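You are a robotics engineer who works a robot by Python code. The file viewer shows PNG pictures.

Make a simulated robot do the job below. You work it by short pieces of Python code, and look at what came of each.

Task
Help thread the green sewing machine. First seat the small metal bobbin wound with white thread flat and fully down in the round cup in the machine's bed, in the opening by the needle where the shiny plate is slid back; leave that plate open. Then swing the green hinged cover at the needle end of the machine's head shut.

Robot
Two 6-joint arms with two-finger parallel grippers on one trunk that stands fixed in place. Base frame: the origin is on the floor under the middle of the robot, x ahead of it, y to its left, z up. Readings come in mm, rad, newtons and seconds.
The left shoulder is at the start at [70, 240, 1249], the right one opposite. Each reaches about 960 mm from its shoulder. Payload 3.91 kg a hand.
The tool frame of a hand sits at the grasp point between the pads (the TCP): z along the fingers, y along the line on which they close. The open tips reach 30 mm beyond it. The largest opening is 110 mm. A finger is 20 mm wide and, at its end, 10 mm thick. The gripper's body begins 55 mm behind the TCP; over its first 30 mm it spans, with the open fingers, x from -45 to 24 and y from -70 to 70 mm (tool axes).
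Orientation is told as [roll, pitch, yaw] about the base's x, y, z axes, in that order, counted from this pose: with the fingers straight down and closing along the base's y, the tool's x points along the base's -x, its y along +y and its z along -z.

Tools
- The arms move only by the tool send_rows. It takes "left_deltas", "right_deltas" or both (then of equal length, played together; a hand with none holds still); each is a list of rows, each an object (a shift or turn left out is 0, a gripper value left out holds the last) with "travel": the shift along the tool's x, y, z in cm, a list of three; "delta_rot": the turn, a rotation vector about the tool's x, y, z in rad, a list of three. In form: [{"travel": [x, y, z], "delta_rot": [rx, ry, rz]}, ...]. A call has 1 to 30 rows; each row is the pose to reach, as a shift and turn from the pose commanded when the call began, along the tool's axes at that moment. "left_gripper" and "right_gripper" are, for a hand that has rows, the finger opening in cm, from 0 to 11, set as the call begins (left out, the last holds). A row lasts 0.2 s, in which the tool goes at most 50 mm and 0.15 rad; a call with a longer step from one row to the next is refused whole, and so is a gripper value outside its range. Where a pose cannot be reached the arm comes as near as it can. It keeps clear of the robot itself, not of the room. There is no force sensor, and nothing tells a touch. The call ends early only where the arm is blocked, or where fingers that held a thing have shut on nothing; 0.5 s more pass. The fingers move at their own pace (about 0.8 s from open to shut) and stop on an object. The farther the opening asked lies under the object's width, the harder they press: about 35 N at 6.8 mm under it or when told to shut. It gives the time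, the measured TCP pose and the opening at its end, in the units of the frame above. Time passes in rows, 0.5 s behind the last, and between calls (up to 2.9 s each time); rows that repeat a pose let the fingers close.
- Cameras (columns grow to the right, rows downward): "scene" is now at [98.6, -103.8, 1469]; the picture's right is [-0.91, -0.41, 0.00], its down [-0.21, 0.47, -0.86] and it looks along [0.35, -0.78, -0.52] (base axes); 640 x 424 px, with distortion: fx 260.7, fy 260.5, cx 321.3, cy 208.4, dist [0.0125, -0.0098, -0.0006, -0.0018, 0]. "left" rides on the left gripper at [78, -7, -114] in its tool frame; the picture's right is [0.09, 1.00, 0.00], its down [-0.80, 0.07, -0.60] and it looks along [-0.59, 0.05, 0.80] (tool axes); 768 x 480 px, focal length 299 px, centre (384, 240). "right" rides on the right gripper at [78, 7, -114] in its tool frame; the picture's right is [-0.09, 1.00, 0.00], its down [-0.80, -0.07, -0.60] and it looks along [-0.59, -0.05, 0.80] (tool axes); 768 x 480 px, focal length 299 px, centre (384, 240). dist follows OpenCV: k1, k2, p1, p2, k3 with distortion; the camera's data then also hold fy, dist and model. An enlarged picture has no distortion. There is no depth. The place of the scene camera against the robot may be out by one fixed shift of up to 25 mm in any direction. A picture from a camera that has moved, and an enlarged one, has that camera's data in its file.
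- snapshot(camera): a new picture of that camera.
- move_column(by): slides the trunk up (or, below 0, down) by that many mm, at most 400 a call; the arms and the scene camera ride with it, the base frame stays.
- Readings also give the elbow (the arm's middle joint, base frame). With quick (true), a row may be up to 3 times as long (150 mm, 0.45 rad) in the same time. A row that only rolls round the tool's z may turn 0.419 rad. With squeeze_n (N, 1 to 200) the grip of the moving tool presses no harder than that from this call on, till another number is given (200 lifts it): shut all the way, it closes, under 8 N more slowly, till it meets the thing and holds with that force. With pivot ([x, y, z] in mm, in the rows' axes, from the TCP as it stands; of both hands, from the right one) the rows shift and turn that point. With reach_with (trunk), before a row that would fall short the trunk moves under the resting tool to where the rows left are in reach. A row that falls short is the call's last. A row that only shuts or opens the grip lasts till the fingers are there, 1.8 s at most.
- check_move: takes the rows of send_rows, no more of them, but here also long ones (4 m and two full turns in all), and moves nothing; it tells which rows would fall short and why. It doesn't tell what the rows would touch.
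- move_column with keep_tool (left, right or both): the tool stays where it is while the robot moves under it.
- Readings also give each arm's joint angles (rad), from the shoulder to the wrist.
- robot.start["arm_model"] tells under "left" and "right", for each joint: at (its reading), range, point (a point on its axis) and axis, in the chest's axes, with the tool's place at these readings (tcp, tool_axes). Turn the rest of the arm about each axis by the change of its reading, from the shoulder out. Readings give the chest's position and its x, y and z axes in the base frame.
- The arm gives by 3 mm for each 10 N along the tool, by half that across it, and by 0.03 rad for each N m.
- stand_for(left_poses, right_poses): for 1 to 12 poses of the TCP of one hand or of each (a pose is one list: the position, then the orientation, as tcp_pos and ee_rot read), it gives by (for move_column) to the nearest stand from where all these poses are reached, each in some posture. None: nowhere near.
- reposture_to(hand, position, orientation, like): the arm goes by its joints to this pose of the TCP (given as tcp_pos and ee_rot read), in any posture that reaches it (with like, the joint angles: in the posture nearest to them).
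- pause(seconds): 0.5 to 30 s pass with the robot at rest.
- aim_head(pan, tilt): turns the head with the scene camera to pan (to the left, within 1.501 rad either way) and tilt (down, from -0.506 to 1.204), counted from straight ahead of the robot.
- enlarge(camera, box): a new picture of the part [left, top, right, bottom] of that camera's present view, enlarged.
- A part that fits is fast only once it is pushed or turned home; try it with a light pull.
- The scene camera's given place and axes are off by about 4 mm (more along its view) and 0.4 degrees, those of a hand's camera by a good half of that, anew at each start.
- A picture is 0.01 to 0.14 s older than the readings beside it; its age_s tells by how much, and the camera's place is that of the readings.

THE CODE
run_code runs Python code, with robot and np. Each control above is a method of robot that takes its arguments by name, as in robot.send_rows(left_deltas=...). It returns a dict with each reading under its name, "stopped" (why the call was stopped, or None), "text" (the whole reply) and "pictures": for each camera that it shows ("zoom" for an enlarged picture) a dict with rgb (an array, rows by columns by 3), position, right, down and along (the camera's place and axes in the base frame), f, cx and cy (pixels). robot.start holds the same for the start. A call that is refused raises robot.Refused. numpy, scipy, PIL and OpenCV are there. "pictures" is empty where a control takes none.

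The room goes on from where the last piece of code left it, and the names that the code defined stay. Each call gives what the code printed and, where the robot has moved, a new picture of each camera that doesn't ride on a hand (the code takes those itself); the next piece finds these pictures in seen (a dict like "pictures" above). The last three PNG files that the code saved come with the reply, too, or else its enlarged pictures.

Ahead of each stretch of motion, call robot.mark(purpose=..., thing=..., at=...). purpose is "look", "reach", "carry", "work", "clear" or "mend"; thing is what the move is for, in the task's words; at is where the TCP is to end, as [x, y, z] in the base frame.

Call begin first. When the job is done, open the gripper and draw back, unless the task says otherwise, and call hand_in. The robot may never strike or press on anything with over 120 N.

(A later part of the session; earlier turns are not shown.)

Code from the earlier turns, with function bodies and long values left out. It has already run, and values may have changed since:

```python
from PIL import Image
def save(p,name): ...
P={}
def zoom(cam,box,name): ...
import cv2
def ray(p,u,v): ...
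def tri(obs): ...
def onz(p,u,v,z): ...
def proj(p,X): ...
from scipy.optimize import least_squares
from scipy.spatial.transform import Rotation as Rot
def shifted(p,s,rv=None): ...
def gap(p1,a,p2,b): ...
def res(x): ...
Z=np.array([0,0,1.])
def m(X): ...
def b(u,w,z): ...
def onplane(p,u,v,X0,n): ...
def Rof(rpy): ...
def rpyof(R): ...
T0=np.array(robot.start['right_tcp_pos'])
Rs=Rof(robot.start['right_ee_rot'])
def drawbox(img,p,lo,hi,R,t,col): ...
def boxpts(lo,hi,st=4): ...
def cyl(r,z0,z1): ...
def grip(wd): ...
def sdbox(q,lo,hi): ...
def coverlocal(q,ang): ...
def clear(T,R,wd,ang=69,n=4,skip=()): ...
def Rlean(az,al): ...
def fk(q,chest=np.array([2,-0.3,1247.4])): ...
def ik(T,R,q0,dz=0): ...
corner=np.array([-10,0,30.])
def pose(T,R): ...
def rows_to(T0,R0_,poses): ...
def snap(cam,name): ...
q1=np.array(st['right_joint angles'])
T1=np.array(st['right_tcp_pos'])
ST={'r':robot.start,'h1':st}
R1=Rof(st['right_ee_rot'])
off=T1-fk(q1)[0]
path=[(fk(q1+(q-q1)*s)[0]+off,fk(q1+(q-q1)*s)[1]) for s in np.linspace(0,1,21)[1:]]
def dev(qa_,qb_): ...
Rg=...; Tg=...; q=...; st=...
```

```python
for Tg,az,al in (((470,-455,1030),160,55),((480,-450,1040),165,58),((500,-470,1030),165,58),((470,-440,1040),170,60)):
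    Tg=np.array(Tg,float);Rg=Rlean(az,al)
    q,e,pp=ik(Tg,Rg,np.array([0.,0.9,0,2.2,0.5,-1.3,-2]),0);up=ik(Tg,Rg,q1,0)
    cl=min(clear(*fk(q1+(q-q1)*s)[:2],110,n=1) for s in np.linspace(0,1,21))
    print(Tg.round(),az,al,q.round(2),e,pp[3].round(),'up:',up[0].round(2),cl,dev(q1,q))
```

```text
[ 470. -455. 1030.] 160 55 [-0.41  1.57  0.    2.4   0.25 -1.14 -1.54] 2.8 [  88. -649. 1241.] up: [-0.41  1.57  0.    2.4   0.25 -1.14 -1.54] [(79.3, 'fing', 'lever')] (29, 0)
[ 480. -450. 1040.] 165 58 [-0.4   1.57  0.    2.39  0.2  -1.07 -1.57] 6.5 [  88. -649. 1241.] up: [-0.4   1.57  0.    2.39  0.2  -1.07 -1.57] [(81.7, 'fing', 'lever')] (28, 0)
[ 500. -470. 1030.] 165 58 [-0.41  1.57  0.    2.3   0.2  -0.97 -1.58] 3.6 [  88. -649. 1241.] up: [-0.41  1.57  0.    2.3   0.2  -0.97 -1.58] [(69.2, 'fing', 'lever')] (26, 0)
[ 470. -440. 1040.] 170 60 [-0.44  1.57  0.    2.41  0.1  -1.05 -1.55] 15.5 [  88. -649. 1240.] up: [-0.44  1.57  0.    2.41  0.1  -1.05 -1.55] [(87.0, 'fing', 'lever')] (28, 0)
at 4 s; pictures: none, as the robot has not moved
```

```python
q=np.array([-0.08,1.25,0,2.26,0.35,-1.25,-1.9])
t,r_,pp=fk(q);print(t.round(),rpyof(r_).round(2),pp[3].round())
Tg=t.round();Rg=Rof([0,*rpyof(r_)[1:]])
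q,e,pp=ik(Tg,Rg,q,0)
cl=min(clear(*fk(q1+(q-q1)*s)[:2],110,n=1) for s in np.linspace(0,1,21));print(q.round(2),e,cl,dev(q1,q))
if cl[0][0]>60 and q[1]<1.35:
    st=robot.reposture_to(hand='right',position=[float(x) for x in Tg+[3,0,-2]],orientation=[float(x) for x in rpyof(Rg)],like=[float(x) for x in q])
    print(st['text']);r=snap('right','h2');ST['h2']=st
```

```text
[ 521. -494. 1063.] [-0.09  1.02  2.6 ] [  79. -629. 1118.]
[ 0.03  1.06  0.    2.26  0.27 -1.44 -2.08] 0.0 [(59.1, 'fing', 'head')] (77, 0)
at 4 s; pictures: none, as the robot has not moved
```

```python
q=np.array([-0.08,1.25,0,2.31,0.35,-1.28,-1.95])
Tg,Rg,pp=fk(q);print(Tg.round(),rpyof(Rg).round(2),pp[3].round())
cl=min(clear(*fk(q1+(q-q1)*s)[:2],110,n=1) for s in np.linspace(0,1,21));print(cl,dev(q1,q))
if cl[0][0]>60:
    st=robot.reposture_to(hand='right',position=[float(x) for x in Tg+[3,0,-2]],orientation=[float(x) for x in rpyof(Rg)],like=[float(x) for x in q])
    print(st['text']);r=snap('right','h2');ST['h2']=st
```

```text
[ 512. -478. 1069.] [-0.    1.02  2.72] [  79. -629. 1118.]
[(65.9, 'fing', 'head')] (57, 0)
clock: 7.2
left_tcp_pos: [449.6, 378.1, 1138.5]
left_ee_rot: [0.002, 0.002, 0.0]
left_width: 109.7
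left_joint angles: [-0.305, 2.517, 0.0, 2.129, 2.299, -0.845, 0.428]
left_elbow: [190.1, 478.0, 1560.5]
right_tcp_pos: [513.3, -479.3, 1065.9]
right_ee_rot: [-0.001, 1.023, 2.721]
right_width: 110.2
right_joint angles: [-0.075, 1.239, 0.0, 2.311, 0.342, -1.286, -1.958]
right_elbow: [77.1, -627.2, 1111.7]
trunk travel left (down, up): [-744.0, 196.0]
chest position: [2.4, -0.8, 1247.5]
chest axes: [[1.0, 0.0, -0.0019], [0.0, 1.0, 0.0005], [0.0019, -0.0005, 1.0]]
head pan, tilt: [-1.154, 0.543]
at 7 s; pictures: scene, h2.png
```

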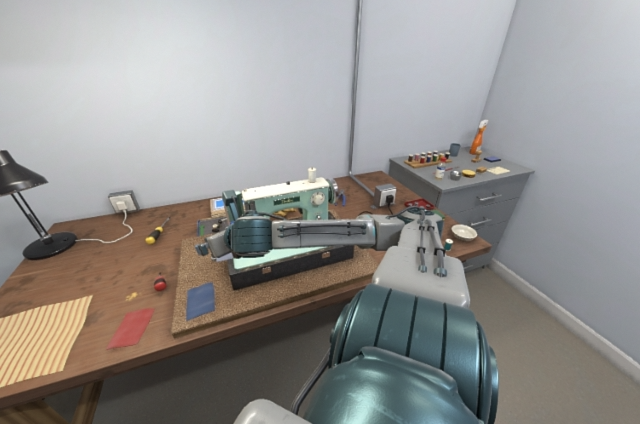

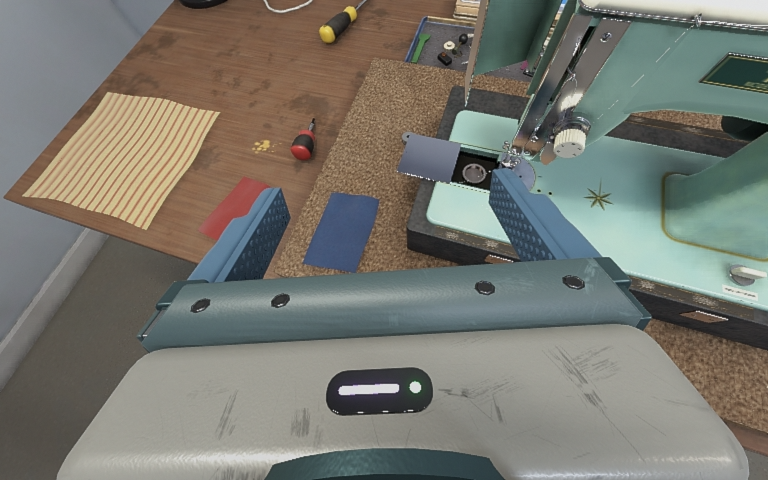

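```python
zoom('right',[388,110,548,210],'h2a')
zoom('right',[440,0,680,150],'h2b')
Tc=np.array(st['right_tcp_pos']);Rc_=Rof(st['right_ee_rot']);qc=np.array(st['right_joint angles'])
BOB=np.array([750.5,-617,804]);Rp=Rlean(85,51);Tp=BOB-7*Z-Rp@corner
Te=Tp+[0,12,190];Tm=np.array([690,-450,1045.])
path=[];q=qc
for s in np.linspace(0,1,15)[1:]:
    s=0.5*s+0.5*(3*s*s-2*s**3)
    t=(1-s)**2*Tc+2*s*(1-s)*Tm+s*s*Te;r_=Rlean(155.9+(85-155.9)*s,58.6+(51-58.6)*s);path.append((t,r_))
    q,e,pp=ik(t-[3,0,-2],r_,q,0);print(t.round(),q.round(2),e,pp[3].round(),clear(t,r_,60,n=1))
print(robot.check_move(right_deltas=rows_to(Tc,Rc_,path))['text'])
for dz in (0,50,100,130,160,190): print(dz,clear(Te-dz*Z,Rp,45,n=3))
```

```text
h2a {'position': array([ 459.6, -460.8, 1191.1]), 'right': array([-0.4462, -0.8917, -0.0762]), 'down': array([-0.8163,  0.4404, -0.3737]), 'along': array([ 0.3668, -0.1046, -0.9244]), 'f': 1434.1, 'cx': -19.2, 'cy': 624.0, 'age_s': 0.023} (480, 768, 3)
h2b {'position': array([ 459.6, -460.8, 1191.1]), 'right': array([-0.4462, -0.8917, -0.0762]), 'down': array([-0.8163,  0.4404, -0.3737]), 'along': array([ 0.3668, -0.1046, -0.9244]), 'f': 956.1, 'cx': -179.2, 'cy': 768.0, 'age_s': 0.023} (480, 768, 3)
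[ 528. -477. 1064.] [ 0.05  1.02  0.    2.28  0.29 -1.42 -2.14] 0.0 [ 101. -590. 1037.] [(102.0, 'fing', 'lever')]
[ 547. -475. 1062.] [ 0.17  0.83  0.    2.22  0.18 -1.54 -2.29] 0.0 [ 136. -542.  979.] [(101.5, 'fing', 'lever')]
[ 569. -474. 1059.] [ 0.27  0.67  0.    2.16  0.05 -1.61 -2.39] 0.0 [ 174. -493.  943.] [(102.7, 'fing', 'lever')]
[ 592. -475. 1055.] [ 0.35  0.54  0.    2.07 -0.1  -1.65 -2.45] 0.0 [ 210. -449.  925.] [(106.0, 'fing', 'lever')]
[ 616. -478. 1051.] [ 0.43  0.44  0.    1.97 -0.24 -1.67 -2.47] 0.0 [ 242. -414.  919.] [(99.5, 'fing', 'cover')]
[ 639. -483. 1047.] [ 0.5   0.37  0.    1.85 -0.36 -1.67 -2.45] 0.0 [ 270. -387.  922.] [(90.5, 'fing', 'cover')]
[ 661. -492. 1042.] [ 0.57  0.32  0.    1.73 -0.46 -1.67 -2.4 ] 0.0 [ 296. -370.  932.] [(82.6, 'fing', 'cover')]
[ 682. -503. 1038.] [ 0.64  0.3   0.    1.59 -0.54 -1.67 -2.33] 0.0 [ 319. -359.  946.] [(75.8, 'fing', 'cover')]
[ 700. -516. 1033.] [ 0.71  0.28  0.    1.45 -0.6  -1.67 -2.24] 0.0 [ 341. -354.  962.] [(70.2, 'fing', 'cover')]
[ 715. -531. 1028.] [ 0.78  0.28  0.    1.31 -0.64 -1.67 -2.16] 0.0 [ 360. -352.  982.] [(63.9, 'fing', 'cover')]
[ 728. -547. 1024.] [ 0.85  0.28  0.    1.16 -0.68 -1.67 -2.07] 0.0 [ 378. -353. 1003.] [(57.1, 'fing', 'cover')]
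[ 739. -562. 1020.] [ 0.91  0.29  0.    1.02 -0.7  -1.66 -1.99] 0.0 [ 394. -355. 1025.] [(52.6, 'fing', 'cover')]
[ 746. -576. 1016.] [ 0.98  0.29  0.    0.88 -0.71 -1.64 -1.91] 0.0 [ 407. -358. 1046.] [(50.7, 'fing', 'cover')]
[ 752. -588. 1014.] [ 1.04  0.3   0.    0.76 -0.73 -1.62 -1.85] 0.0 [ 417. -360. 1067.] [(50.9, 'fing', 'cover')]
every row is in reach
0 [(57.9, 'fing', 'cover'), (82.0, 'rail', 'cover'), (96.2, 'body', 'cover')]
50 [(57.9, 'fing', 'cover'), (65.5, 'fing', 'plate'), (79.3, 'fing', 'caseB')]
100 [(24.4, 'fing', 'plate'), (42.1, 'fing', 'caseB'), (42.1, 'fing', 'caseL')]
130 [(17.7, 'fing', 'plate'), (28.0, 'fing', 'caseB'), (28.0, 'fing', 'caseL')]
160 [(15.1, 'fing', 'plate'), (27.4, 'fing', 'caseB'), (27.4, 'fing', 'caseL')]
190 [(3.0, 'fing', 'mat'), (22.7, 'rail', 'plate'), (27.4, 'fing', 'caseB')]
at 7 s; pictures: scene, h2a.png, h2b.png
```

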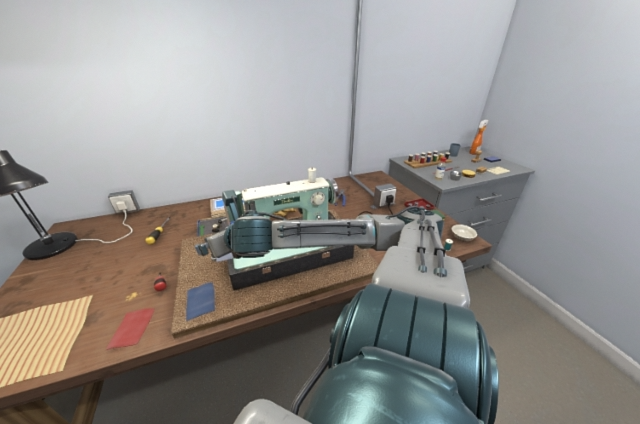

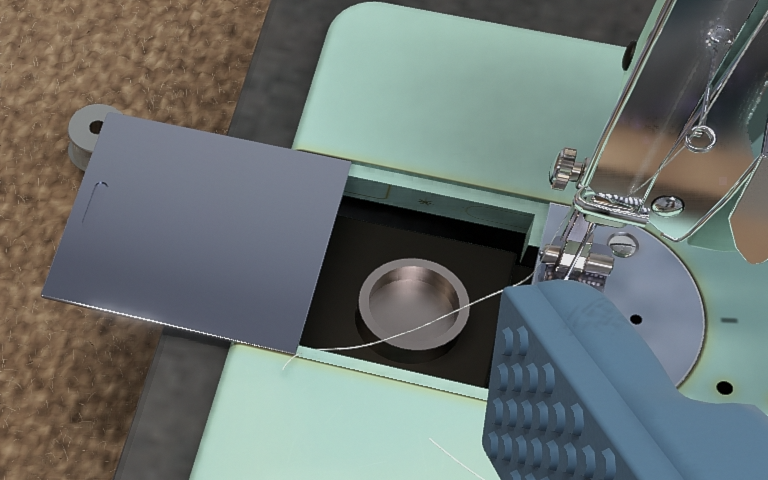

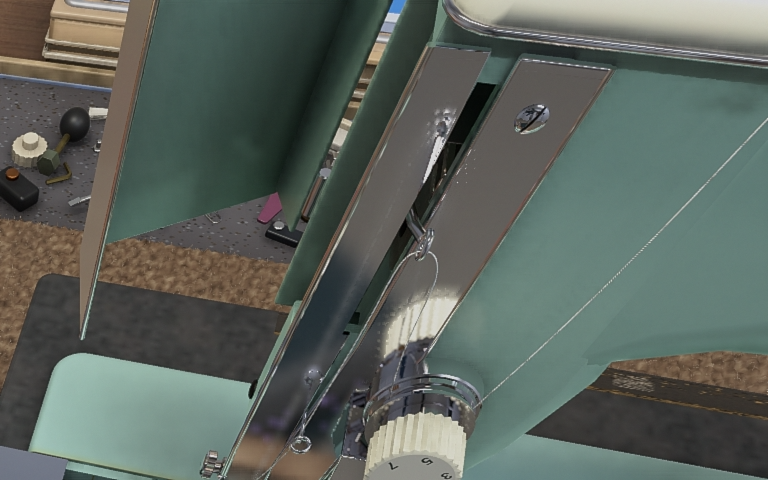

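```python
def cur(): return np.array(st['right_tcp_pos']),Rof(st['right_ee_rot'])
def brief(s): print({k:(np.round(s[k],3).tolist() if s[k] is not None and not isinstance(s[k],str) else s[k]) for k in('stopped','clock','right_tcp_pos','right_ee_rot','right_width','right_joint angles','right_elbow','chest position')})
robot.mark(purpose='reach',thing='small metal bobbin',at=[float(x) for x in Tp.round()])
st=robot.send_rows(right_deltas=rows_to(Tc,Rc_,path),right_gripper=4.2);brief(st)
ST['h3']=st;snap('right','h3')
uv=proj('h3',BOB);print(uv)
def zat(cam,p,X,w,name):
    u,v=proj(p,X);Wd,H=(768,480) if cam!='scene' else (640,424);h=int(round(w*H/Wd))
    l=int(np.clip(round(u-w/2),0,Wd-w));t=int(np.clip(round(v-h/2),0,H-h))
    z=robot.enlarge(camera=cam,box=[l,t,l+w,t+h]);P[name]=z['pictures']['zoom'];save(P[name],name+'.png');return P[name]
zat('right','h3',BOB,64,'h3a');zat('right','h3',b(25,-5,870),288,'h3b');
```

```text
{'stopped': None, 'clock': 10.5, 'right_tcp_pos': [754.1, -586.2, 1014.3], 'right_ee_rot': [0.012, 0.886, 1.497], 'right_width': 42.0, 'right_joint angles': [1.042, 0.297, 0.0, 0.764, -0.726, -1.63, -1.854], 'right_elbow': [418.4, -360.9, 1066.8], 'chest position': [2.8, 1.4, 1247.3]}
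[393.57086557 254.12201174]
at 11 s; pictures: scene, h3.png, h3a.png, h3b.png
```

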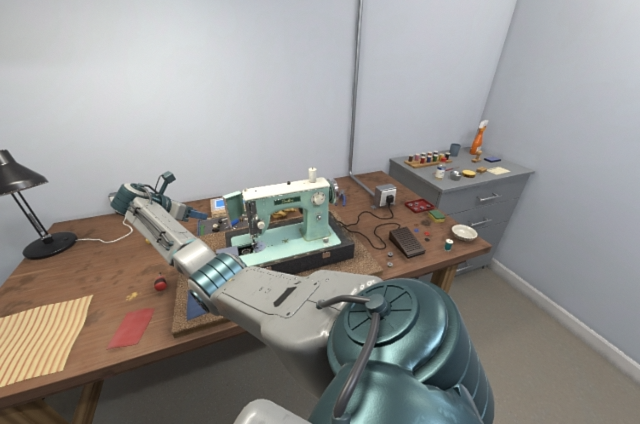

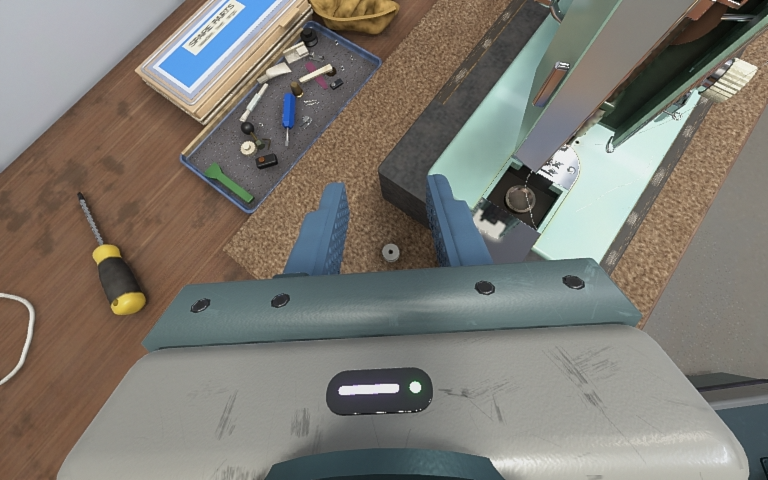

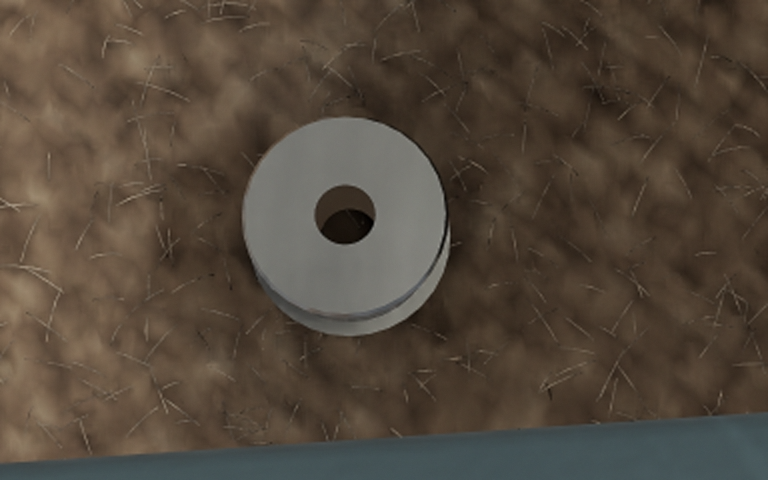

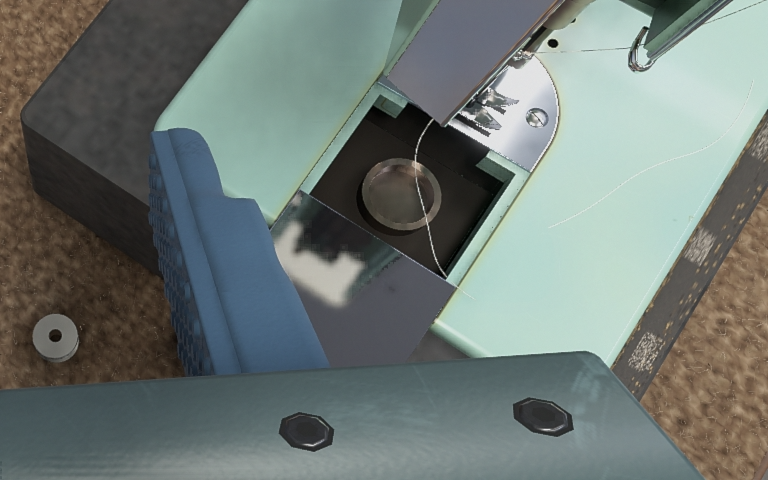

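```python
zoom('scene',[365,190,485,280],'t1')
zoom('scene',[365,242,413,274],'t2')
zoom('scene',[400,195,470,255],'t3')
```

```text
t1 {'position': array([ 100.5, -102.6, 1468.5]), 'right': array([-0.9139, -0.4059,  0.0031]), 'down': array([-0.2123,  0.4715, -0.8559]), 'along': array([ 0.3459, -0.7829, -0.5171]), 'f': 1223.8, 'cx': -167.0, 'cy': 86.1, 'age_s': 0.023} (422, 640, 3)
t2 {'position': array([ 100.5, -102.6, 1468.5]), 'right': array([-0.9139, -0.4059,  0.0031]), 'down': array([-0.2123,  0.4715, -0.8559]), 'along': array([ 0.3459, -0.7829, -0.5171]), 'f': 3443.4, 'cx': -574.9, 'cy': -445.0, 'age_s': 0.023} (422, 640, 3)
t3 {'position': array([ 100.5, -102.6, 1468.5]), 'right': array([-0.9139, -0.4059,  0.0031]), 'down': array([-0.2123,  0.4715, -0.8559]), 'along': array([ 0.3459, -0.7829, -0.5171]), 'f': 1836.5, 'cx': -481.5, 'cy': 94.0, 'age_s': 0.023} (422, 640, 3)
at 11 s; pictures: t1.png, t2.png, t3.png
```

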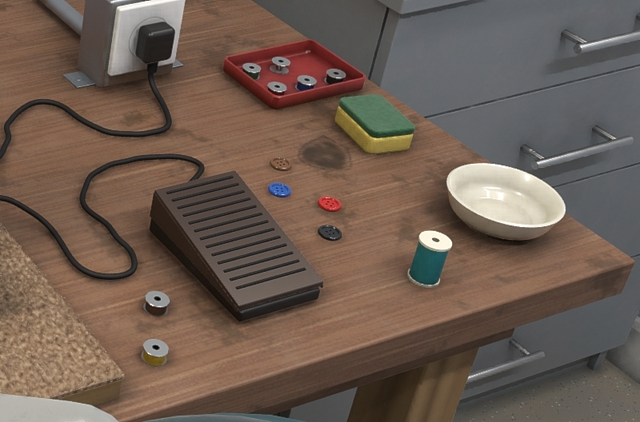

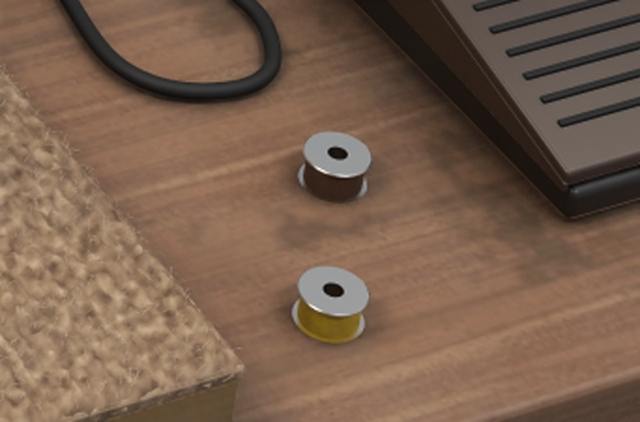

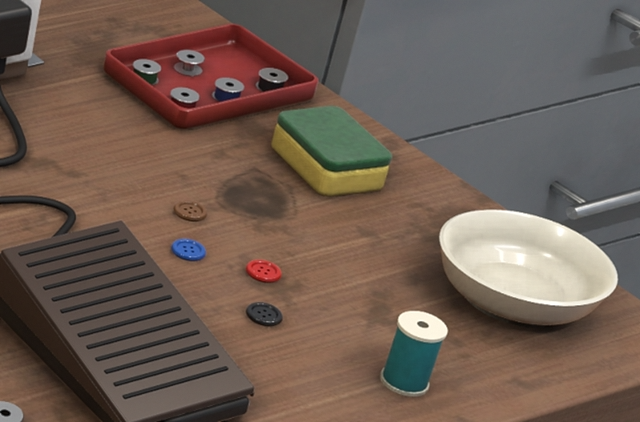

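```python
zoom('scene',[408,194,438,214],'t4')
zoom('scene',[400,130,520,210],'t5')
im=P['s8']['rgb'][170:310,160:300].astype(float);im2=P['h1c']['rgb'][130:390,260:520].astype(float)
a=np.hstack([cv2.resize(im,(500,500),interpolation=cv2.INTER_CUBIC),cv2.resize(im2,(500,500),interpolation=cv2.INTER_CUBIC)])
Image.fromarray(np.clip(a*1.6,0,255).astype(np.uint8)).save('a.png')
print(P['s8']['rgb'][255:268,205:215].mean((0,1)),P['s8']['rgb'][258:270,235:250].mean((0,1)),P['s8']['rgb'][232:240,200:215].mean((0,1)))
print(P['t2']['rgb'][322:334,315:340].mean((0,1)),P['t2']['rgb'][182:194,320:345].mean((0,1)),P['t2']['rgb'][275:283,315:340].mean((0,1)))
```

```text
t4 {'position': array([ 100.5, -102.6, 1468.5]), 'right': array([-0.9139, -0.4059,  0.0031]), 'down': array([-0.2123,  0.4715, -0.8559]), 'along': array([ 0.3459, -0.7829, -0.5171]), 'f': 3923.4, 'cx': -1211.0, 'cy': 277.0, 'age_s': 0.023} (422, 640, 3)
t5 {'position': array([ 100.5, -102.6, 1468.5]), 'right': array([-0.9139, -0.4059,  0.0031]), 'down': array([-0.2123,  0.4715, -0.8559]), 'along': array([ 0.3459, -0.7829, -0.5171]), 'f': 1375.9, 'cx': -412.0, 'cy': 413.3, 'age_s': 0.023} (422, 640, 3)
[115.36153846 106.37692308  93.69230769] [87.08333333 77.89444444 67.47222222] [162.2        163.14166667 160.69166667]
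[115.36333333  89.52666667  24.86333333] [53.26666667 35.54333333 25.96      ] [154.255 155.18  155.13 ]
at 11 s; pictures: t4.png, t5.png, a.png
```

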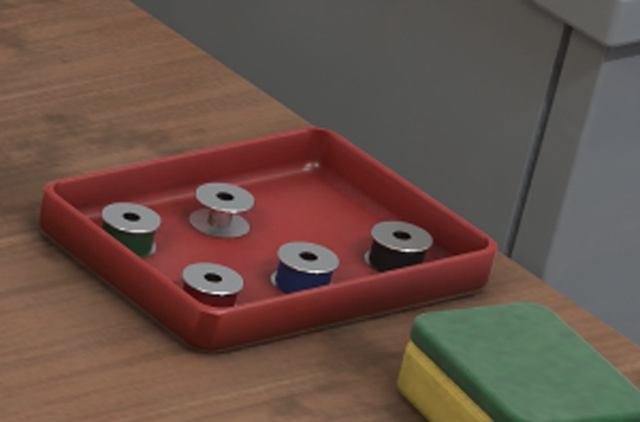

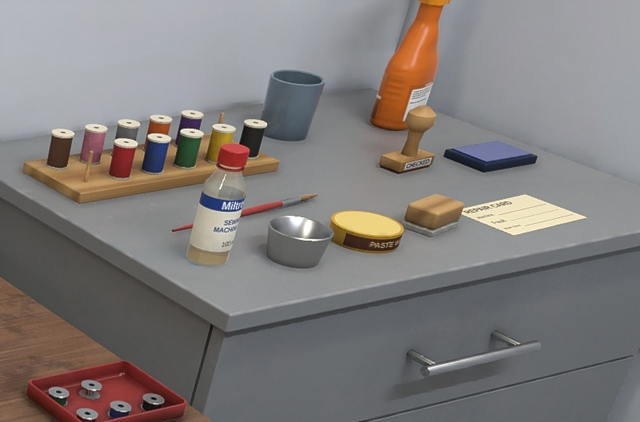

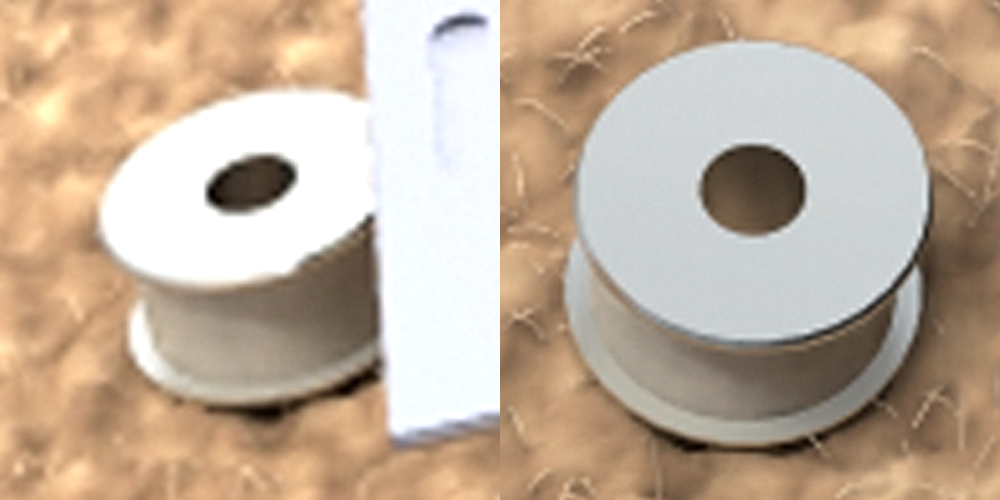

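```python
OBS={'bob':[('r4',644,300),('h1c',391,228),('h2a',97,127),('h3a',345,214)],
'cup':[('r3',320,259.5),('h2a',414,304),('h3b',401,194),('h1a',600,359)],
'pfo':[('h1a',222,160),('r1',480,390),('h2a',108,111)],'pno':[('h1a',183,394),('r1',576,297),('h2a',41,296)],
'pfi':[('h1a',511,200),('r1',340,305),('h2a',351,160),('h3b',302,190)],'pni':[('h1a',487,444),('r1',433,204),('h2a',297,355),('h3b',458,287)],
'hole3':[('r1',202,143),('h2a',636,319)],'hole1':[('r1',165,78),('h2a',725,388),('h3b',553,43)],'screw':[('r1',254,106),('h3b',537,117)],
'covertip':[('r4',501,360),('h2b',83,339),('h3b',443,125)],'ring':[('r4',357,154),('h2a',700,138)],'facescrew':[('r4',340,92),('h2a',667,206)],
'topscrew':[('h1b',533,342),('h2b',532,118)],'lever':[('h1b',449,432),('r4',304,350),('h2b',425,243)]}
def view(n): return 'r' if n[0]=='r' else n.rstrip('abcdefg')
def corr(n,he,dv):
    p=P[n];s=ST[view(n)];R=Rof(s['right_ee_rot'])
    return shifted(p,R@he[:3]+dv[:3],R@he[3:]+dv[3:])
def bundle(extra=None):
    global HE,DV,PT
    vs=sorted({view(o[0]) for l in OBS.values() for o in l});ks=list(OBS)
    x0=np.r_[np.zeros(6+6*len(vs)),np.concatenate([tri(OBS[k])[0] for k in ks])]
    def f(x):
        he=x[:6];dv={v:x[6+6*i:12+6*i] for i,v in enumerate(vs)};X=dict(zip(ks,x[6+6*len(vs):].reshape(-1,3)))
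        r=list(he[:3]/2.5)+list(he[3:]/0.004)
        for v in vs: r+=list(dv[v][:3]/0.8)+list(dv[v][3:]/0.002)
        cc={n:corr(n,he,dv[view(n)]) for n in {o[0] for l in OBS.values() for o in l}}
        for k in ks:
            for n,u,v in OBS[k]: r+=list((proj(cc[n],X[k])-(u,v))/1.5)
        if extra: r+=extra(he,dv,X)
        return np.array(r)
    s=least_squares(f,x0,x_scale='jac');x=s.x
    HE=x[:6];DV={v:x[6+6*i:12+6*i] for i,v in enumerate(vs)};PT=dict(zip(ks,x[6+6*len(vs):].reshape(-1,3)))
    print('HE',HE.round(4),'rms',np.sqrt((s.fun**2).mean()).round(2),'max',np.abs(s.fun).max().round(1))
    for v in vs: print(v,DV[v][:3].round(1),DV[v][3:].round(4))
    for k in ks: print(k,PT[k].round(1),m(PT[k]))
bundle()
zoom('right',[300,160,476,270],'h3c');
```

```text
HE [-8.873e-01 -5.640e-01 -4.008e-01  2.500e-03 -2.800e-03  3.000e-04] rms 0.36 max 1.3
h1 [ 0.6  0.1 -0.7] [-0.0001 -0.0013  0.0006]
h2 [-0.3 -0.1  0.3] [-0.0001  0.0008 -0.0005]
h3 [-0.1  0.1  0.2] [0.0009 0.0003 0.0004]
r [-0.1 -0.1  0.3] [-0.0004 -0.0003 -0.0006]
bob [ 754.6 -618.4  802.1] [112.9 -90.3 802.1]
cup [ 617.3 -640.4  857.9] [  1.6  -6.9 857.9]
pfo [ 705.4 -595.   871.2] [ 95.5 -38.7 871.2]
pno [ 661.3 -551.3  870. ] [ 96.3  23.4 870. ]
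pfi [ 657.6 -643.7  871.1] [ 27.3 -38.1 871.1]
pni [ 612.9 -599.7  870.7] [ 27.9  24.6 870.7]
hole3 [ 580.7 -679.5  869.9] [-51.9  -7.7 869.9]
hole1 [ 553.8 -685.9  870.1] [-75.3   7.2 870.1]
screw [ 567.7 -657.8  869.6] [-45.3  16.7 869.6]
covertip [ 645.7 -626.6  951.6] [ 31.3 -17.7 951.6]
ring [ 565.9 -638.8  976.2] [-32.9  31.2 976.2]
facescrew [ 571.4 -649.8  944.1] [-37.   19.6 944.1]
topscrew [ 565.9 -653.7 1057.9] [ -43.6   20.8 1057.9]
lever [ 561.3 -635.1 1042.1] [ -33.4   37.1 1042.1]
h3c {'position': array([ 750.9, -546.2, 1147.1]), 'right': array([-0.9881,  0.1415, -0.0607]), 'down': array([ 0.1522,  0.9573, -0.2459]), 'along': array([ 0.0233, -0.2522, -0.9674]), 'f': 1303.7, 'cx': 366.5, 'cy': 349.1, 'age_s': 0.036} (480, 768, 3)
at 11 s; pictures: h3c.png
```

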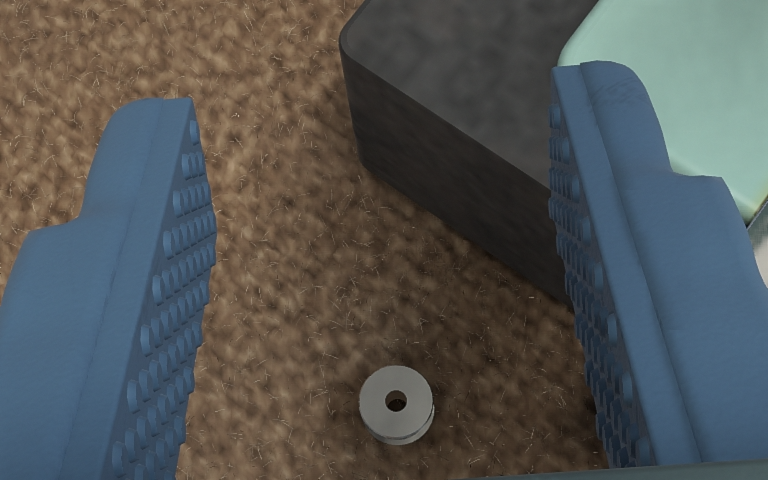

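```python
C0=np.array([617.3,-640.4,0]); th=np.radians(45.3)
U=np.array([np.cos(th),np.sin(th),0]);W=np.array([-np.sin(th),np.cos(th),0]);RM=np.stack([U,W,Z],1)
OB={'head':((-300,-32,941),(-21,28,1086)),'dial':((-75,25,971),(-43,55,1005)),'lever':((-39,25,968),(-31,48,1047)),'knob':((-45,-18,1086),(-24,2,1105)),
 'needle':((-50,-22,870),(-25,14,942)),'guide':((-40,-18,908),(-18,8,930)),
 'plate':((26,-31.5,868),(95,31.5,871.5)),'bedF':((-350,27,791),(44,86,870)),'bedB':((-350,-92,791),(44,-27,870)),'bedR':((-350,-92,791),(-23,84,870)),
 'caseL':((27,-142,791),(62,98,863)),'caseF':((-380,30,791),(62,98,863)),'caseB':((-380,-142,791),(62,-30,863)),'mat':((-400,-300,700),(400,200,791))}
for k in PT: print(k,m(PT[k]))
def cv(n): return corr(n,HE,DV.get(view(n),np.zeros(6)))
def tv(n):
    p=P[n];s=ST[view(n)];R=Rof(s['right_ee_rot']);T=np.array(s['right_tcp_pos']);c=corr(n,HE,np.zeros(6));q=dict(c)
    q['position']=R.T@(c['position']-T)
    for k in('right','down','along'): q[k]=R.T@c[k]
    return q
print(tv('h3c')['position'])
for X in((10,-21,30),(10,21,30),(-10,-21,30),(-10,21,30)): print(X,proj(tv('h3c'),X).round())
def circ(c,r,n=Z):
    e=np.cross(n,[1,0.1,0]);e/=np.linalg.norm(e);f=np.cross(n,e);a=np.linspace(0,2*np.pi,73)[:,None];return c+r*(np.cos(a)*e+np.sin(a)*f)
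def poly(img,uv,col): cv2.polylines(img,[np.round(uv*16).astype(np.int32)],False,col,1,cv2.LINE_AA,4)
ims=[]
for n in('h1c','h3a'):
    img=P[n]['rgb'].copy()
    for dz in(0,11): poly(img,proj(cv(n),circ(PT['bob']-dz*Z,10.25)),(255,0,0))
    ims.append(img[90:400,200:540])
Image.fromarray(np.hstack(ims)).resize((1360,620)).save('a.png')
ims=[]
for n,(u,v) in(('r3',(320,250)),('h2a',(414,310)),('h3b',(401,194))):
    img=P[n]['rgb'].copy()
    for r_,dz in((11.75,0),(14.5,0),(11.75,9)): poly(img,proj(cv(n),circ(PT['cup']-dz*Z,r_)),(255,0,0) if dz==0 else (0,255,0))
    ims.append(np.vstack([img[v-100:v+100,u-100:u+100],P[n]['rgb'][v-100:v+100,u-100:u+100]]))
Image.fromarray(np.hstack(ims)).resize((1500,1000),Image.LANCZOS).save('b.png')
```

```text
bob [112.2 -82.1 802.1]
cup [ -0.   -0.  857.9]
pfo [ 94.2 -30.7 871.2]
pno [ 94.3  31.4 870. ]
pfi [ 26.  -30.9 871.1]
pni [ 25.8  31.8 870.7]
hole3 [-53.5  -1.5 869.9]
hole1 [-77.1  13.1 870.1]
screw [-47.3  23.1 869.6]
covertip [ 29.8 -10.5 951.6]
ring [-35.   37.7 976.2]
facescrew [-39.   26.  944.1]
topscrew [ -45.6   27.1 1057.9]
lever [ -35.6   43.5 1042.1]
[  76.89018362    6.95255916 -115.03172214]
(10, -21, 30) [186.  94.]
(10, 21, 30) [534.  64.]
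(-10, -21, 30) [213. 235.]
(-10, 21, 30) [536. 209.]
at 11 s; pictures: a.png, b.png
```

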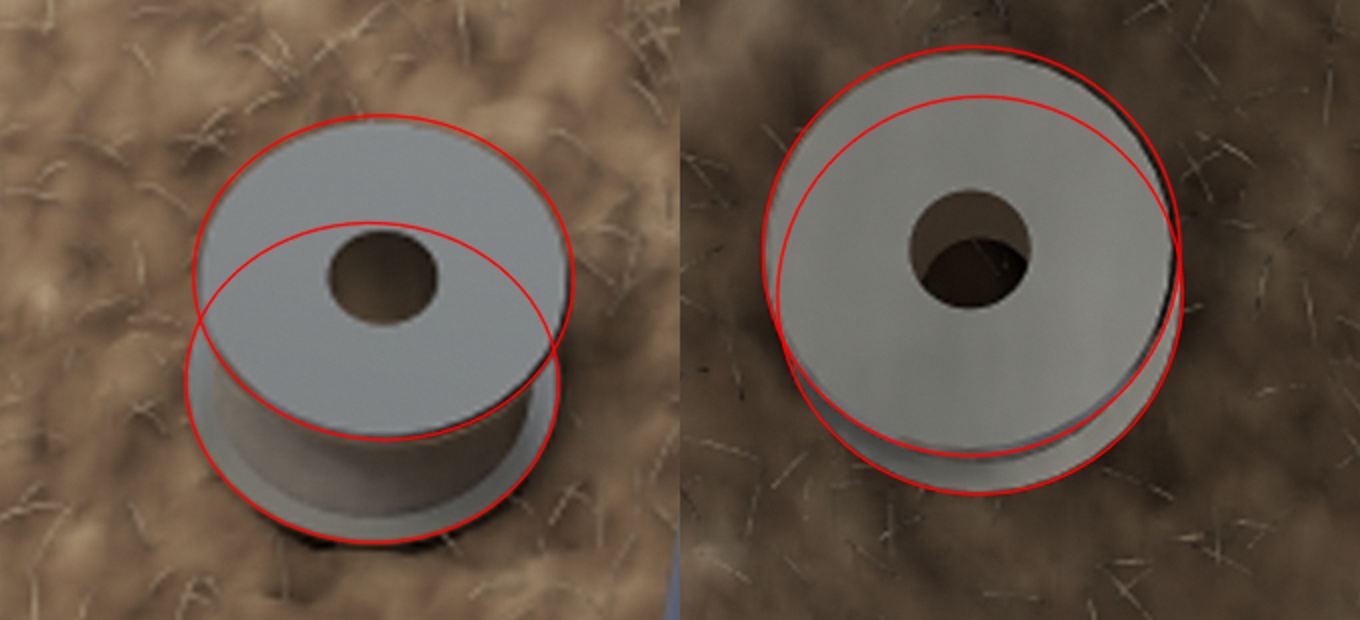

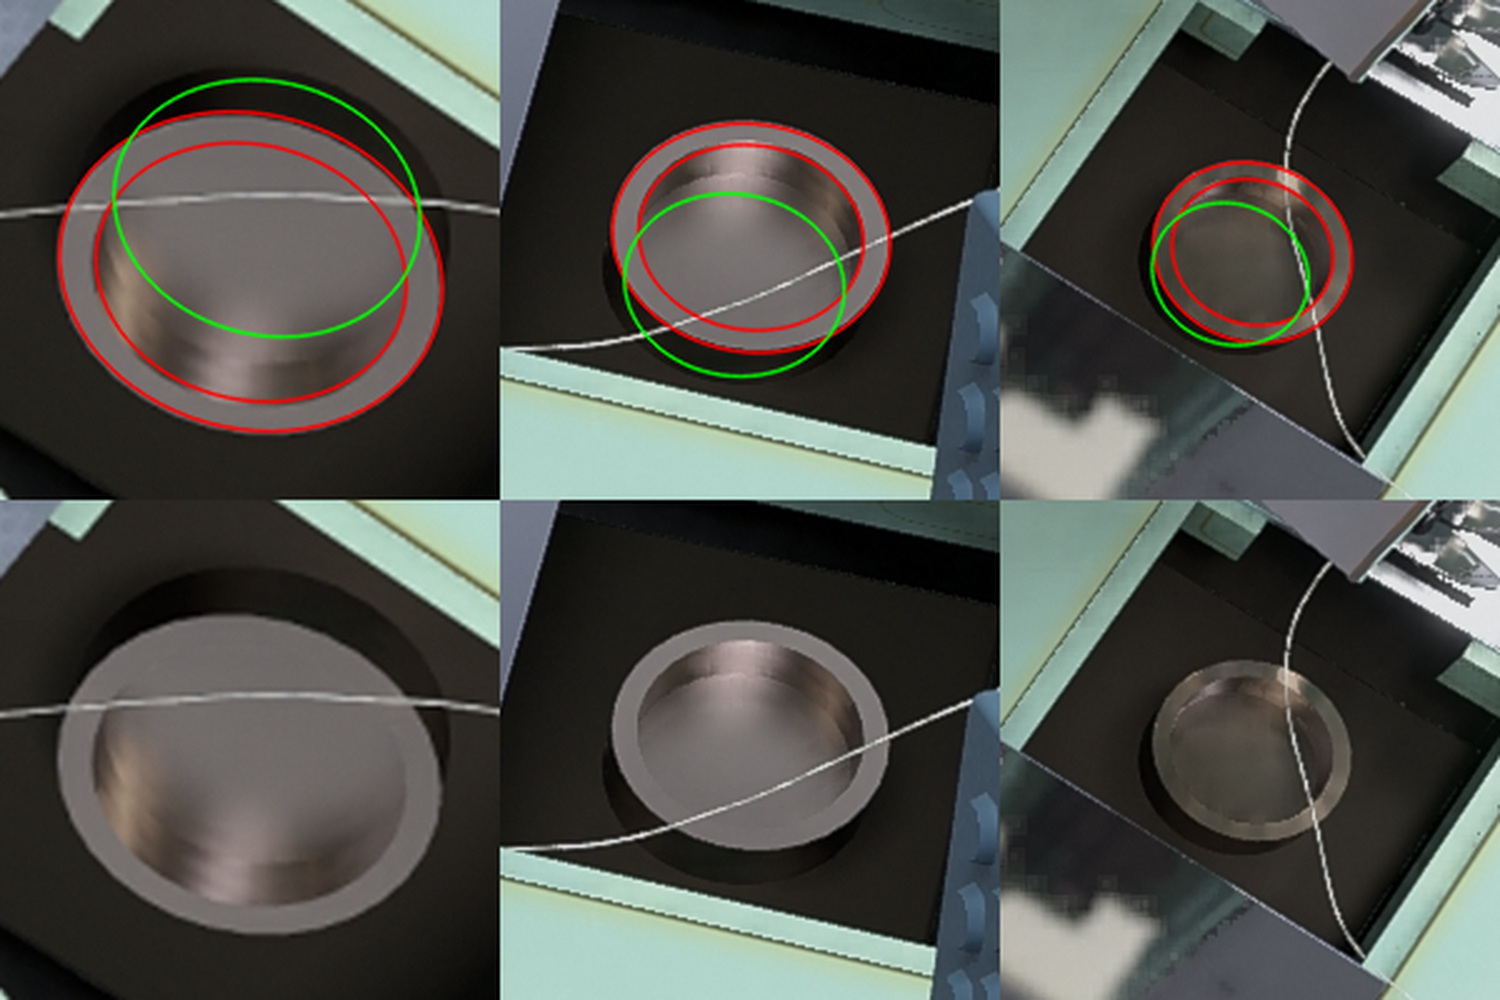

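```python
p=P['r1'];RCM=Rs.T@np.stack([p['right'],p['down'],p['along']],1);TCM=Rs.T@(p['position']-T0)
def picpose(n):
    p=P[n];R=Rot.from_matrix(np.stack([p['right'],p['down'],p['along']],1)@RCM.T).as_matrix();return p['position']-R@TCM,R
t,r_=picpose('h3');print(t.round(1),rpyof(r_).round(3))
for dz in (50,80,110,130,150): print(dz,clear(t-dz*Z,r_,42,n=2))
st=robot.move_column(by=-150);brief(st)
ST['h4']=st;snap('right','h4');t,r_=picpose('h4');print(t.round(1),rpyof(r_).round(3))
zoom('right',[300,160,476,270],'h4a');print(proj(cv('h4a'),PT['bob']))
```

```text
[ 752.9 -585.7 1015.2] [0.011 0.887 1.493]
50 [(56.2, 'fing', 'cover'), (68.7, 'fing', 'plate')]
80 [(40.0, 'fing', 'plate'), (60.2, 'fing', 'caseB')]
110 [(16.3, 'fing', 'plate'), (41.6, 'fing', 'caseB')]
130 [(14.3, 'fing', 'plate'), (31.7, 'fing', 'caseB')]
150 [(11.5, 'fing', 'plate'), (29.6, 'fing', 'caseB')]
{'stopped': None, 'clock': 13.1, 'right_tcp_pos': [752.9, -586.7, 864.8], 'right_ee_rot': [0.012, 0.886, 1.497], 'right_width': 42.0, 'right_joint angles': [1.042, 0.297, 0.0, 0.761, -0.726, -1.628, -1.852], 'right_elbow': [416.8, -360.4, 916.7], 'chest position': [2.0, 1.3, 1097.3]}
[ 752.9 -586.6  866.6] [0.01  0.887 1.495]
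h4a {'position': array([ 750.7, -547.1,  998.6]), 'right': array([-0.9885,  0.1384, -0.0613]), 'down': array([ 0.1494,  0.9578, -0.2453]), 'along': array([ 0.0247, -0.2516, -0.9675]), 'f': 1303.7, 'cx': 366.5, 'cy': 349.1, 'age_s': 0.029} (480, 768, 3)
[361.801066   216.94156649]
at 13 s; pictures: scene, h4.png, h4a.png
```

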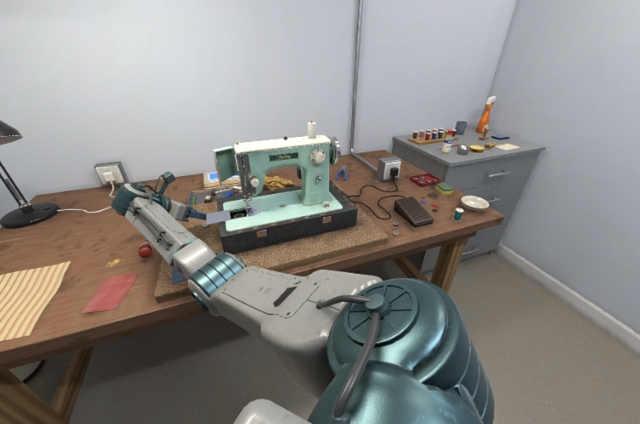

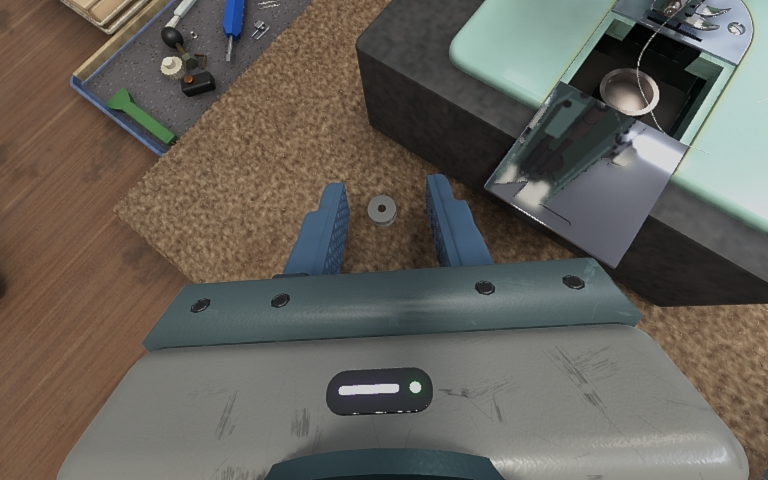

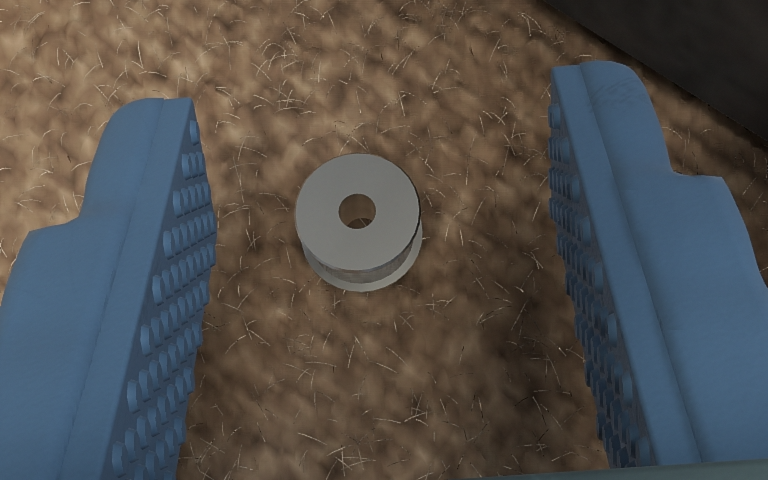

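```python
zoom('right',[472,40,728,200],'h4b')
zoom('right',[330,170,442,240],'h4c')
z=zoom('scene',[170,195,240,241],'u1')
```

```text
h4b {'position': array([ 750.7, -547.1,  998.6]), 'right': array([-0.9885,  0.1384, -0.0613]), 'down': array([ 0.1494,  0.9578, -0.2453]), 'along': array([ 0.0247, -0.2516, -0.9675]), 'f': 896.3, 'cx': -264.0, 'cy': 600.0, 'age_s': 0.029} (480, 768, 3)
h4c {'position': array([ 750.7, -547.1,  998.6]), 'right': array([-0.9885,  0.1384, -0.0613]), 'down': array([ 0.1494,  0.9578, -0.2453]), 'along': array([ 0.0247, -0.2516, -0.9675]), 'f': 2048.7, 'cx': 370.3, 'cy': 480.0, 'age_s': 0.029} (480, 768, 3)
u1 {'position': array([ 100. , -102.5, 1319.4]), 'right': array([-0.9139, -0.4059,  0.0031]), 'down': array([-0.2123,  0.4715, -0.856 ]), 'along': array([ 0.3459, -0.7829, -0.517 ]), 'f': 2397.6, 'cx': 1384.1, 'cy': 122.7, 'age_s': 0.016} (422, 640, 3)
at 13 s; pictures: h4b.png, h4c.png, u1.png
```

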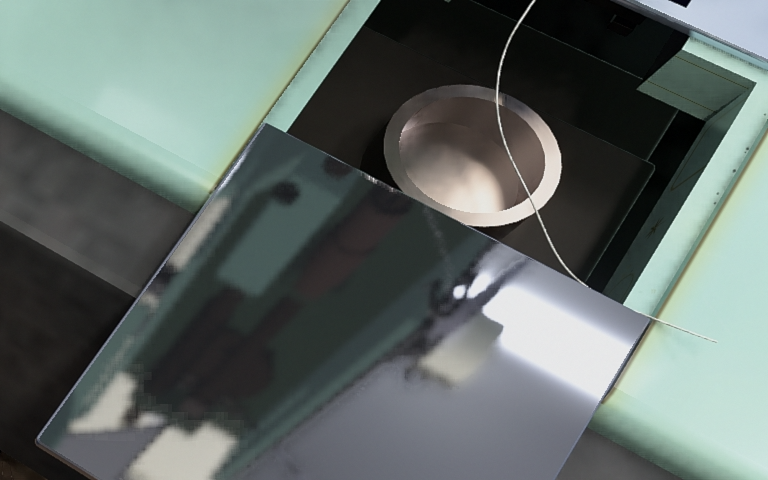

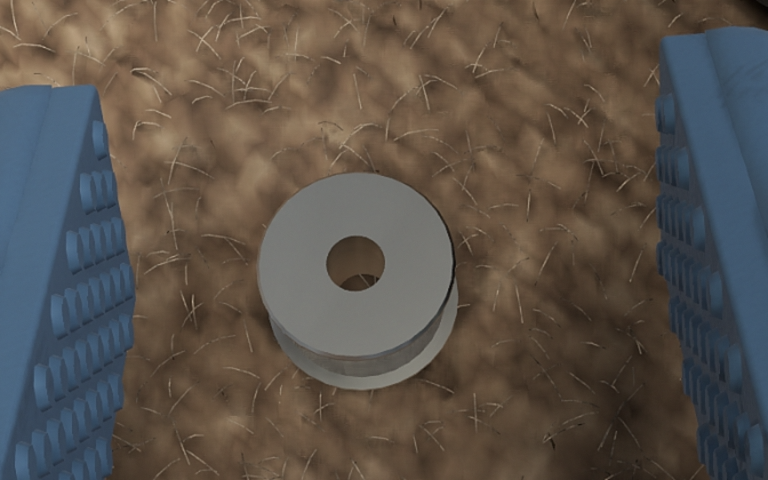

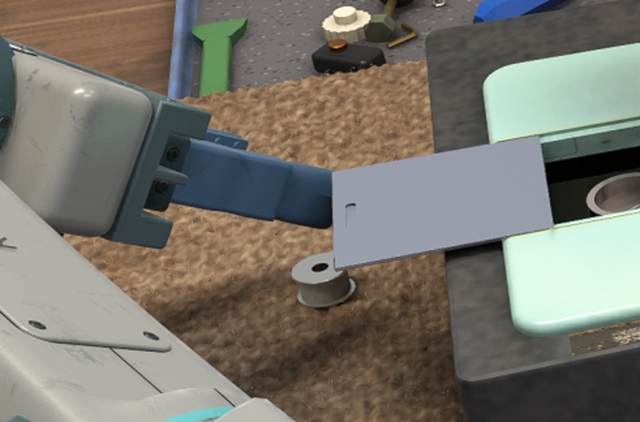

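```python
OBS['bob'].append(('h4c',355.5,263));OBS['cup'].append(('h4b',473,155));OBS['pfi'].append(('h4b',265,122));OBS['pni'].append(('h4b',652,318));OBS['pfo'].append(('h4b',35,441))
def tcam(n,he):
    q=dict(P[n]);R=Rot.from_rotvec(he[3:]).as_matrix()@RCM
    q['position']=TCM+he[:3];q['right'],q['down'],q['along']=R.T;return q
def extra(he,dv,X):
    c=tcam('h4c',he);d=(proj(c,(10,-21.8,30))+proj(c,(10,21.8,30)))/2-np.array([379,61.])
    return [d[0]/3,d[1]/7]
bundle(extra)
t4,r4_=picpose('h4');t4=t4+DV['h4'][:3]
print('bob in tool',r4_.T@(PT['bob']-t4), 'dia',197/2048.7*((PT['bob']-cv('h4c')['position'])@cv('h4c')['along']))
BOB=PT['bob'].copy();CUP=PT['cup'].copy()
Rp=Rlean(85,51);nh=np.array([np.cos(np.radians(85)),np.sin(np.radians(85)),0])
Tp=BOB-5.5*Z-0.5*nh-Rp@corner;print(Tp,t4)
Tc=(t4+cur()[0])/2;Rc_=cur()[1]
def lin(T0_,R0_,T1_,R1_,n):
    rv=Rot.from_matrix(R0_.T@R1_).as_rotvec();o=[]
    for s in np.linspace(0,1,n+1)[1:]:
        s=0.4*s+0.6*(3*s*s-2*s**3);o.append((T0_+(T1_-T0_)*s,R0_@Rot.from_rotvec(rv*s).as_matrix()))
    return o
path=lin(Tc,Rc_,Tp,Rp,5)
for t,r_ in path: print(t.round(1),clear(t,r_,42,n=2))
print(robot.check_move(right_deltas=rows_to(Tc,Rc_,path))['text'])
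```

```text
HE [-0.2336 -0.5881 -1.0223  0.0019 -0.0025  0.0017] rms 0.4 max 1.3
h1 [ 0.6 -0.  -0.5] [-0.0006 -0.0012  0.0005]
h2 [-0.4 -0.3  0.2] [-0.0004  0.0011 -0.0007]
h3 [ 0.1 -0.2  0.2] [0.0005 0.0002 0.0007]
h4 [-0.3  0.7 -0.2] [ 0.0004 -0.0005 -0.0007]
r [ 0.  -0.1  0.4] [-0.0006 -0.0008 -0.0006]
bob [ 755.1 -619.1  801.8] [112.1 -83.  801.8]
cup [ 617.1 -640.8  858.3] [-4.000e-01 -1.000e-01  8.583e+02]
pfo [ 706.4 -596.1  870.1] [ 94.1 -32.2 870.1]
pno [ 661.6 -551.7  869.9] [ 94.2  30.9 869.9]
pfi [ 658.  -644.7  870.5] [ 25.6 -31.9 870.5]
pni [ 613.  -600.3  870.5] [ 25.5  31.3 870.5]
hole3 [ 580.5 -680.   870. ] [-54.1  -1.7 870. ]
hole1 [ 553.5 -686.6  870.1] [-77.7  12.9 870.1]
screw [ 567.5 -658.3  869.6] [-47.8  22.8 869.6]
covertip [ 645.7 -627.2  951.8] [ 29.3 -10.9 951.8]
ring [ 565.6 -639.3  976.5] [-35.6  37.5 976.5]
facescrew [ 571.2 -650.3  944.3] [-39.5  25.8 944.3]
topscrew [ 565.7 -654.3 1058.3] [ -46.2   26.9 1058.3]
lever [ 561.1 -635.6 1042.5] [ -36.1   43.3 1042.5]
bob in tool [-29.27037466  -5.61359091  66.33839694] dia 20.118050343593985
[ 756.53536122 -602.62992702  822.9413555 ] [ 752.63637581 -585.85379933  866.43141253]
[ 753.3 -588.6  859.5] [(10.5, 'fing', 'plate'), (27.9, 'fing', 'caseB')]
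[ 754.2 -592.3  849.8] [(12.9, 'fing', 'plate'), (25.8, 'fing', 'caseB')]
[ 755.1 -596.6  838.8] [(17.6, 'fing', 'plate'), (21.0, 'fing', 'mat')]
[ 756.  -600.3  829. ] [(11.3, 'fing', 'mat'), (18.2, 'rail', 'plate')]
[ 756.5 -602.6  822.9] [(5.3, 'fing', 'mat'), (14.4, 'rail', 'plate')]
every row is in reach
at 13 s; pictures: scene
```

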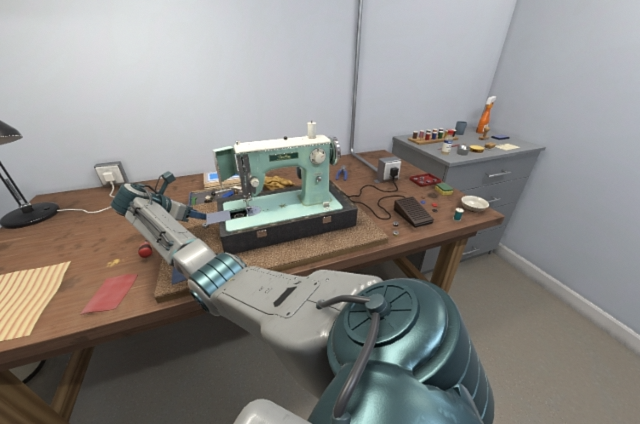

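```python
robot.mark(purpose='reach',thing='small metal bobbin',at=[float(x) for x in Tp.round()])
st=robot.send_rows(right_deltas=rows_to(Tc,Rc_,path),right_gripper=3.2);brief(st)
ST['h5']=st;zoom('right',[330,170,442,240],'h5c');t,r_=picpose('h5c');print(t.round(1),rpyof(r_).round(3))
z=zoom('scene',[180,205,230,238],'u2')
```

```text
{'stopped': None, 'clock': 14.6, 'right_tcp_pos': [757.2, -603.2, 822.3], 'right_ee_rot': [-0.002, 0.893, 1.486], 'right_width': 31.7, 'right_joint angles': [1.047, 0.307, 0.0, 0.625, -0.724, -1.517, -1.766], 'right_elbow': [416.5, -364.2, 919.6], 'chest position': [2.1, 1.1, 1097.2]}
h5c {'position': array([ 753.6, -562. ,  953.3]), 'right': array([-0.9878,  0.1402, -0.0692]), 'down': array([ 0.1532,  0.9556, -0.2517]), 'along': array([ 0.0309, -0.2592, -0.9653]), 'f': 2048.7, 'cx': 370.3, 'cy': 480.0, 'age_s': 0.037} (480, 768, 3)
[ 756.6 -602.5  821.7] [-0.002  0.894  1.483]
u2 {'position': array([ 100.1, -102.7, 1319.3]), 'right': array([-0.9139, -0.4059,  0.0031]), 'down': array([-0.2123,  0.4716, -0.8559]), 'along': array([ 0.3459, -0.7829, -0.5172]), 'f': 3336.9, 'cx': 1801.6, 'cy': 43.4, 'age_s': 0.024} (422, 640, 3)
at 15 s; pictures: scene, h5c.png, u2.png
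```

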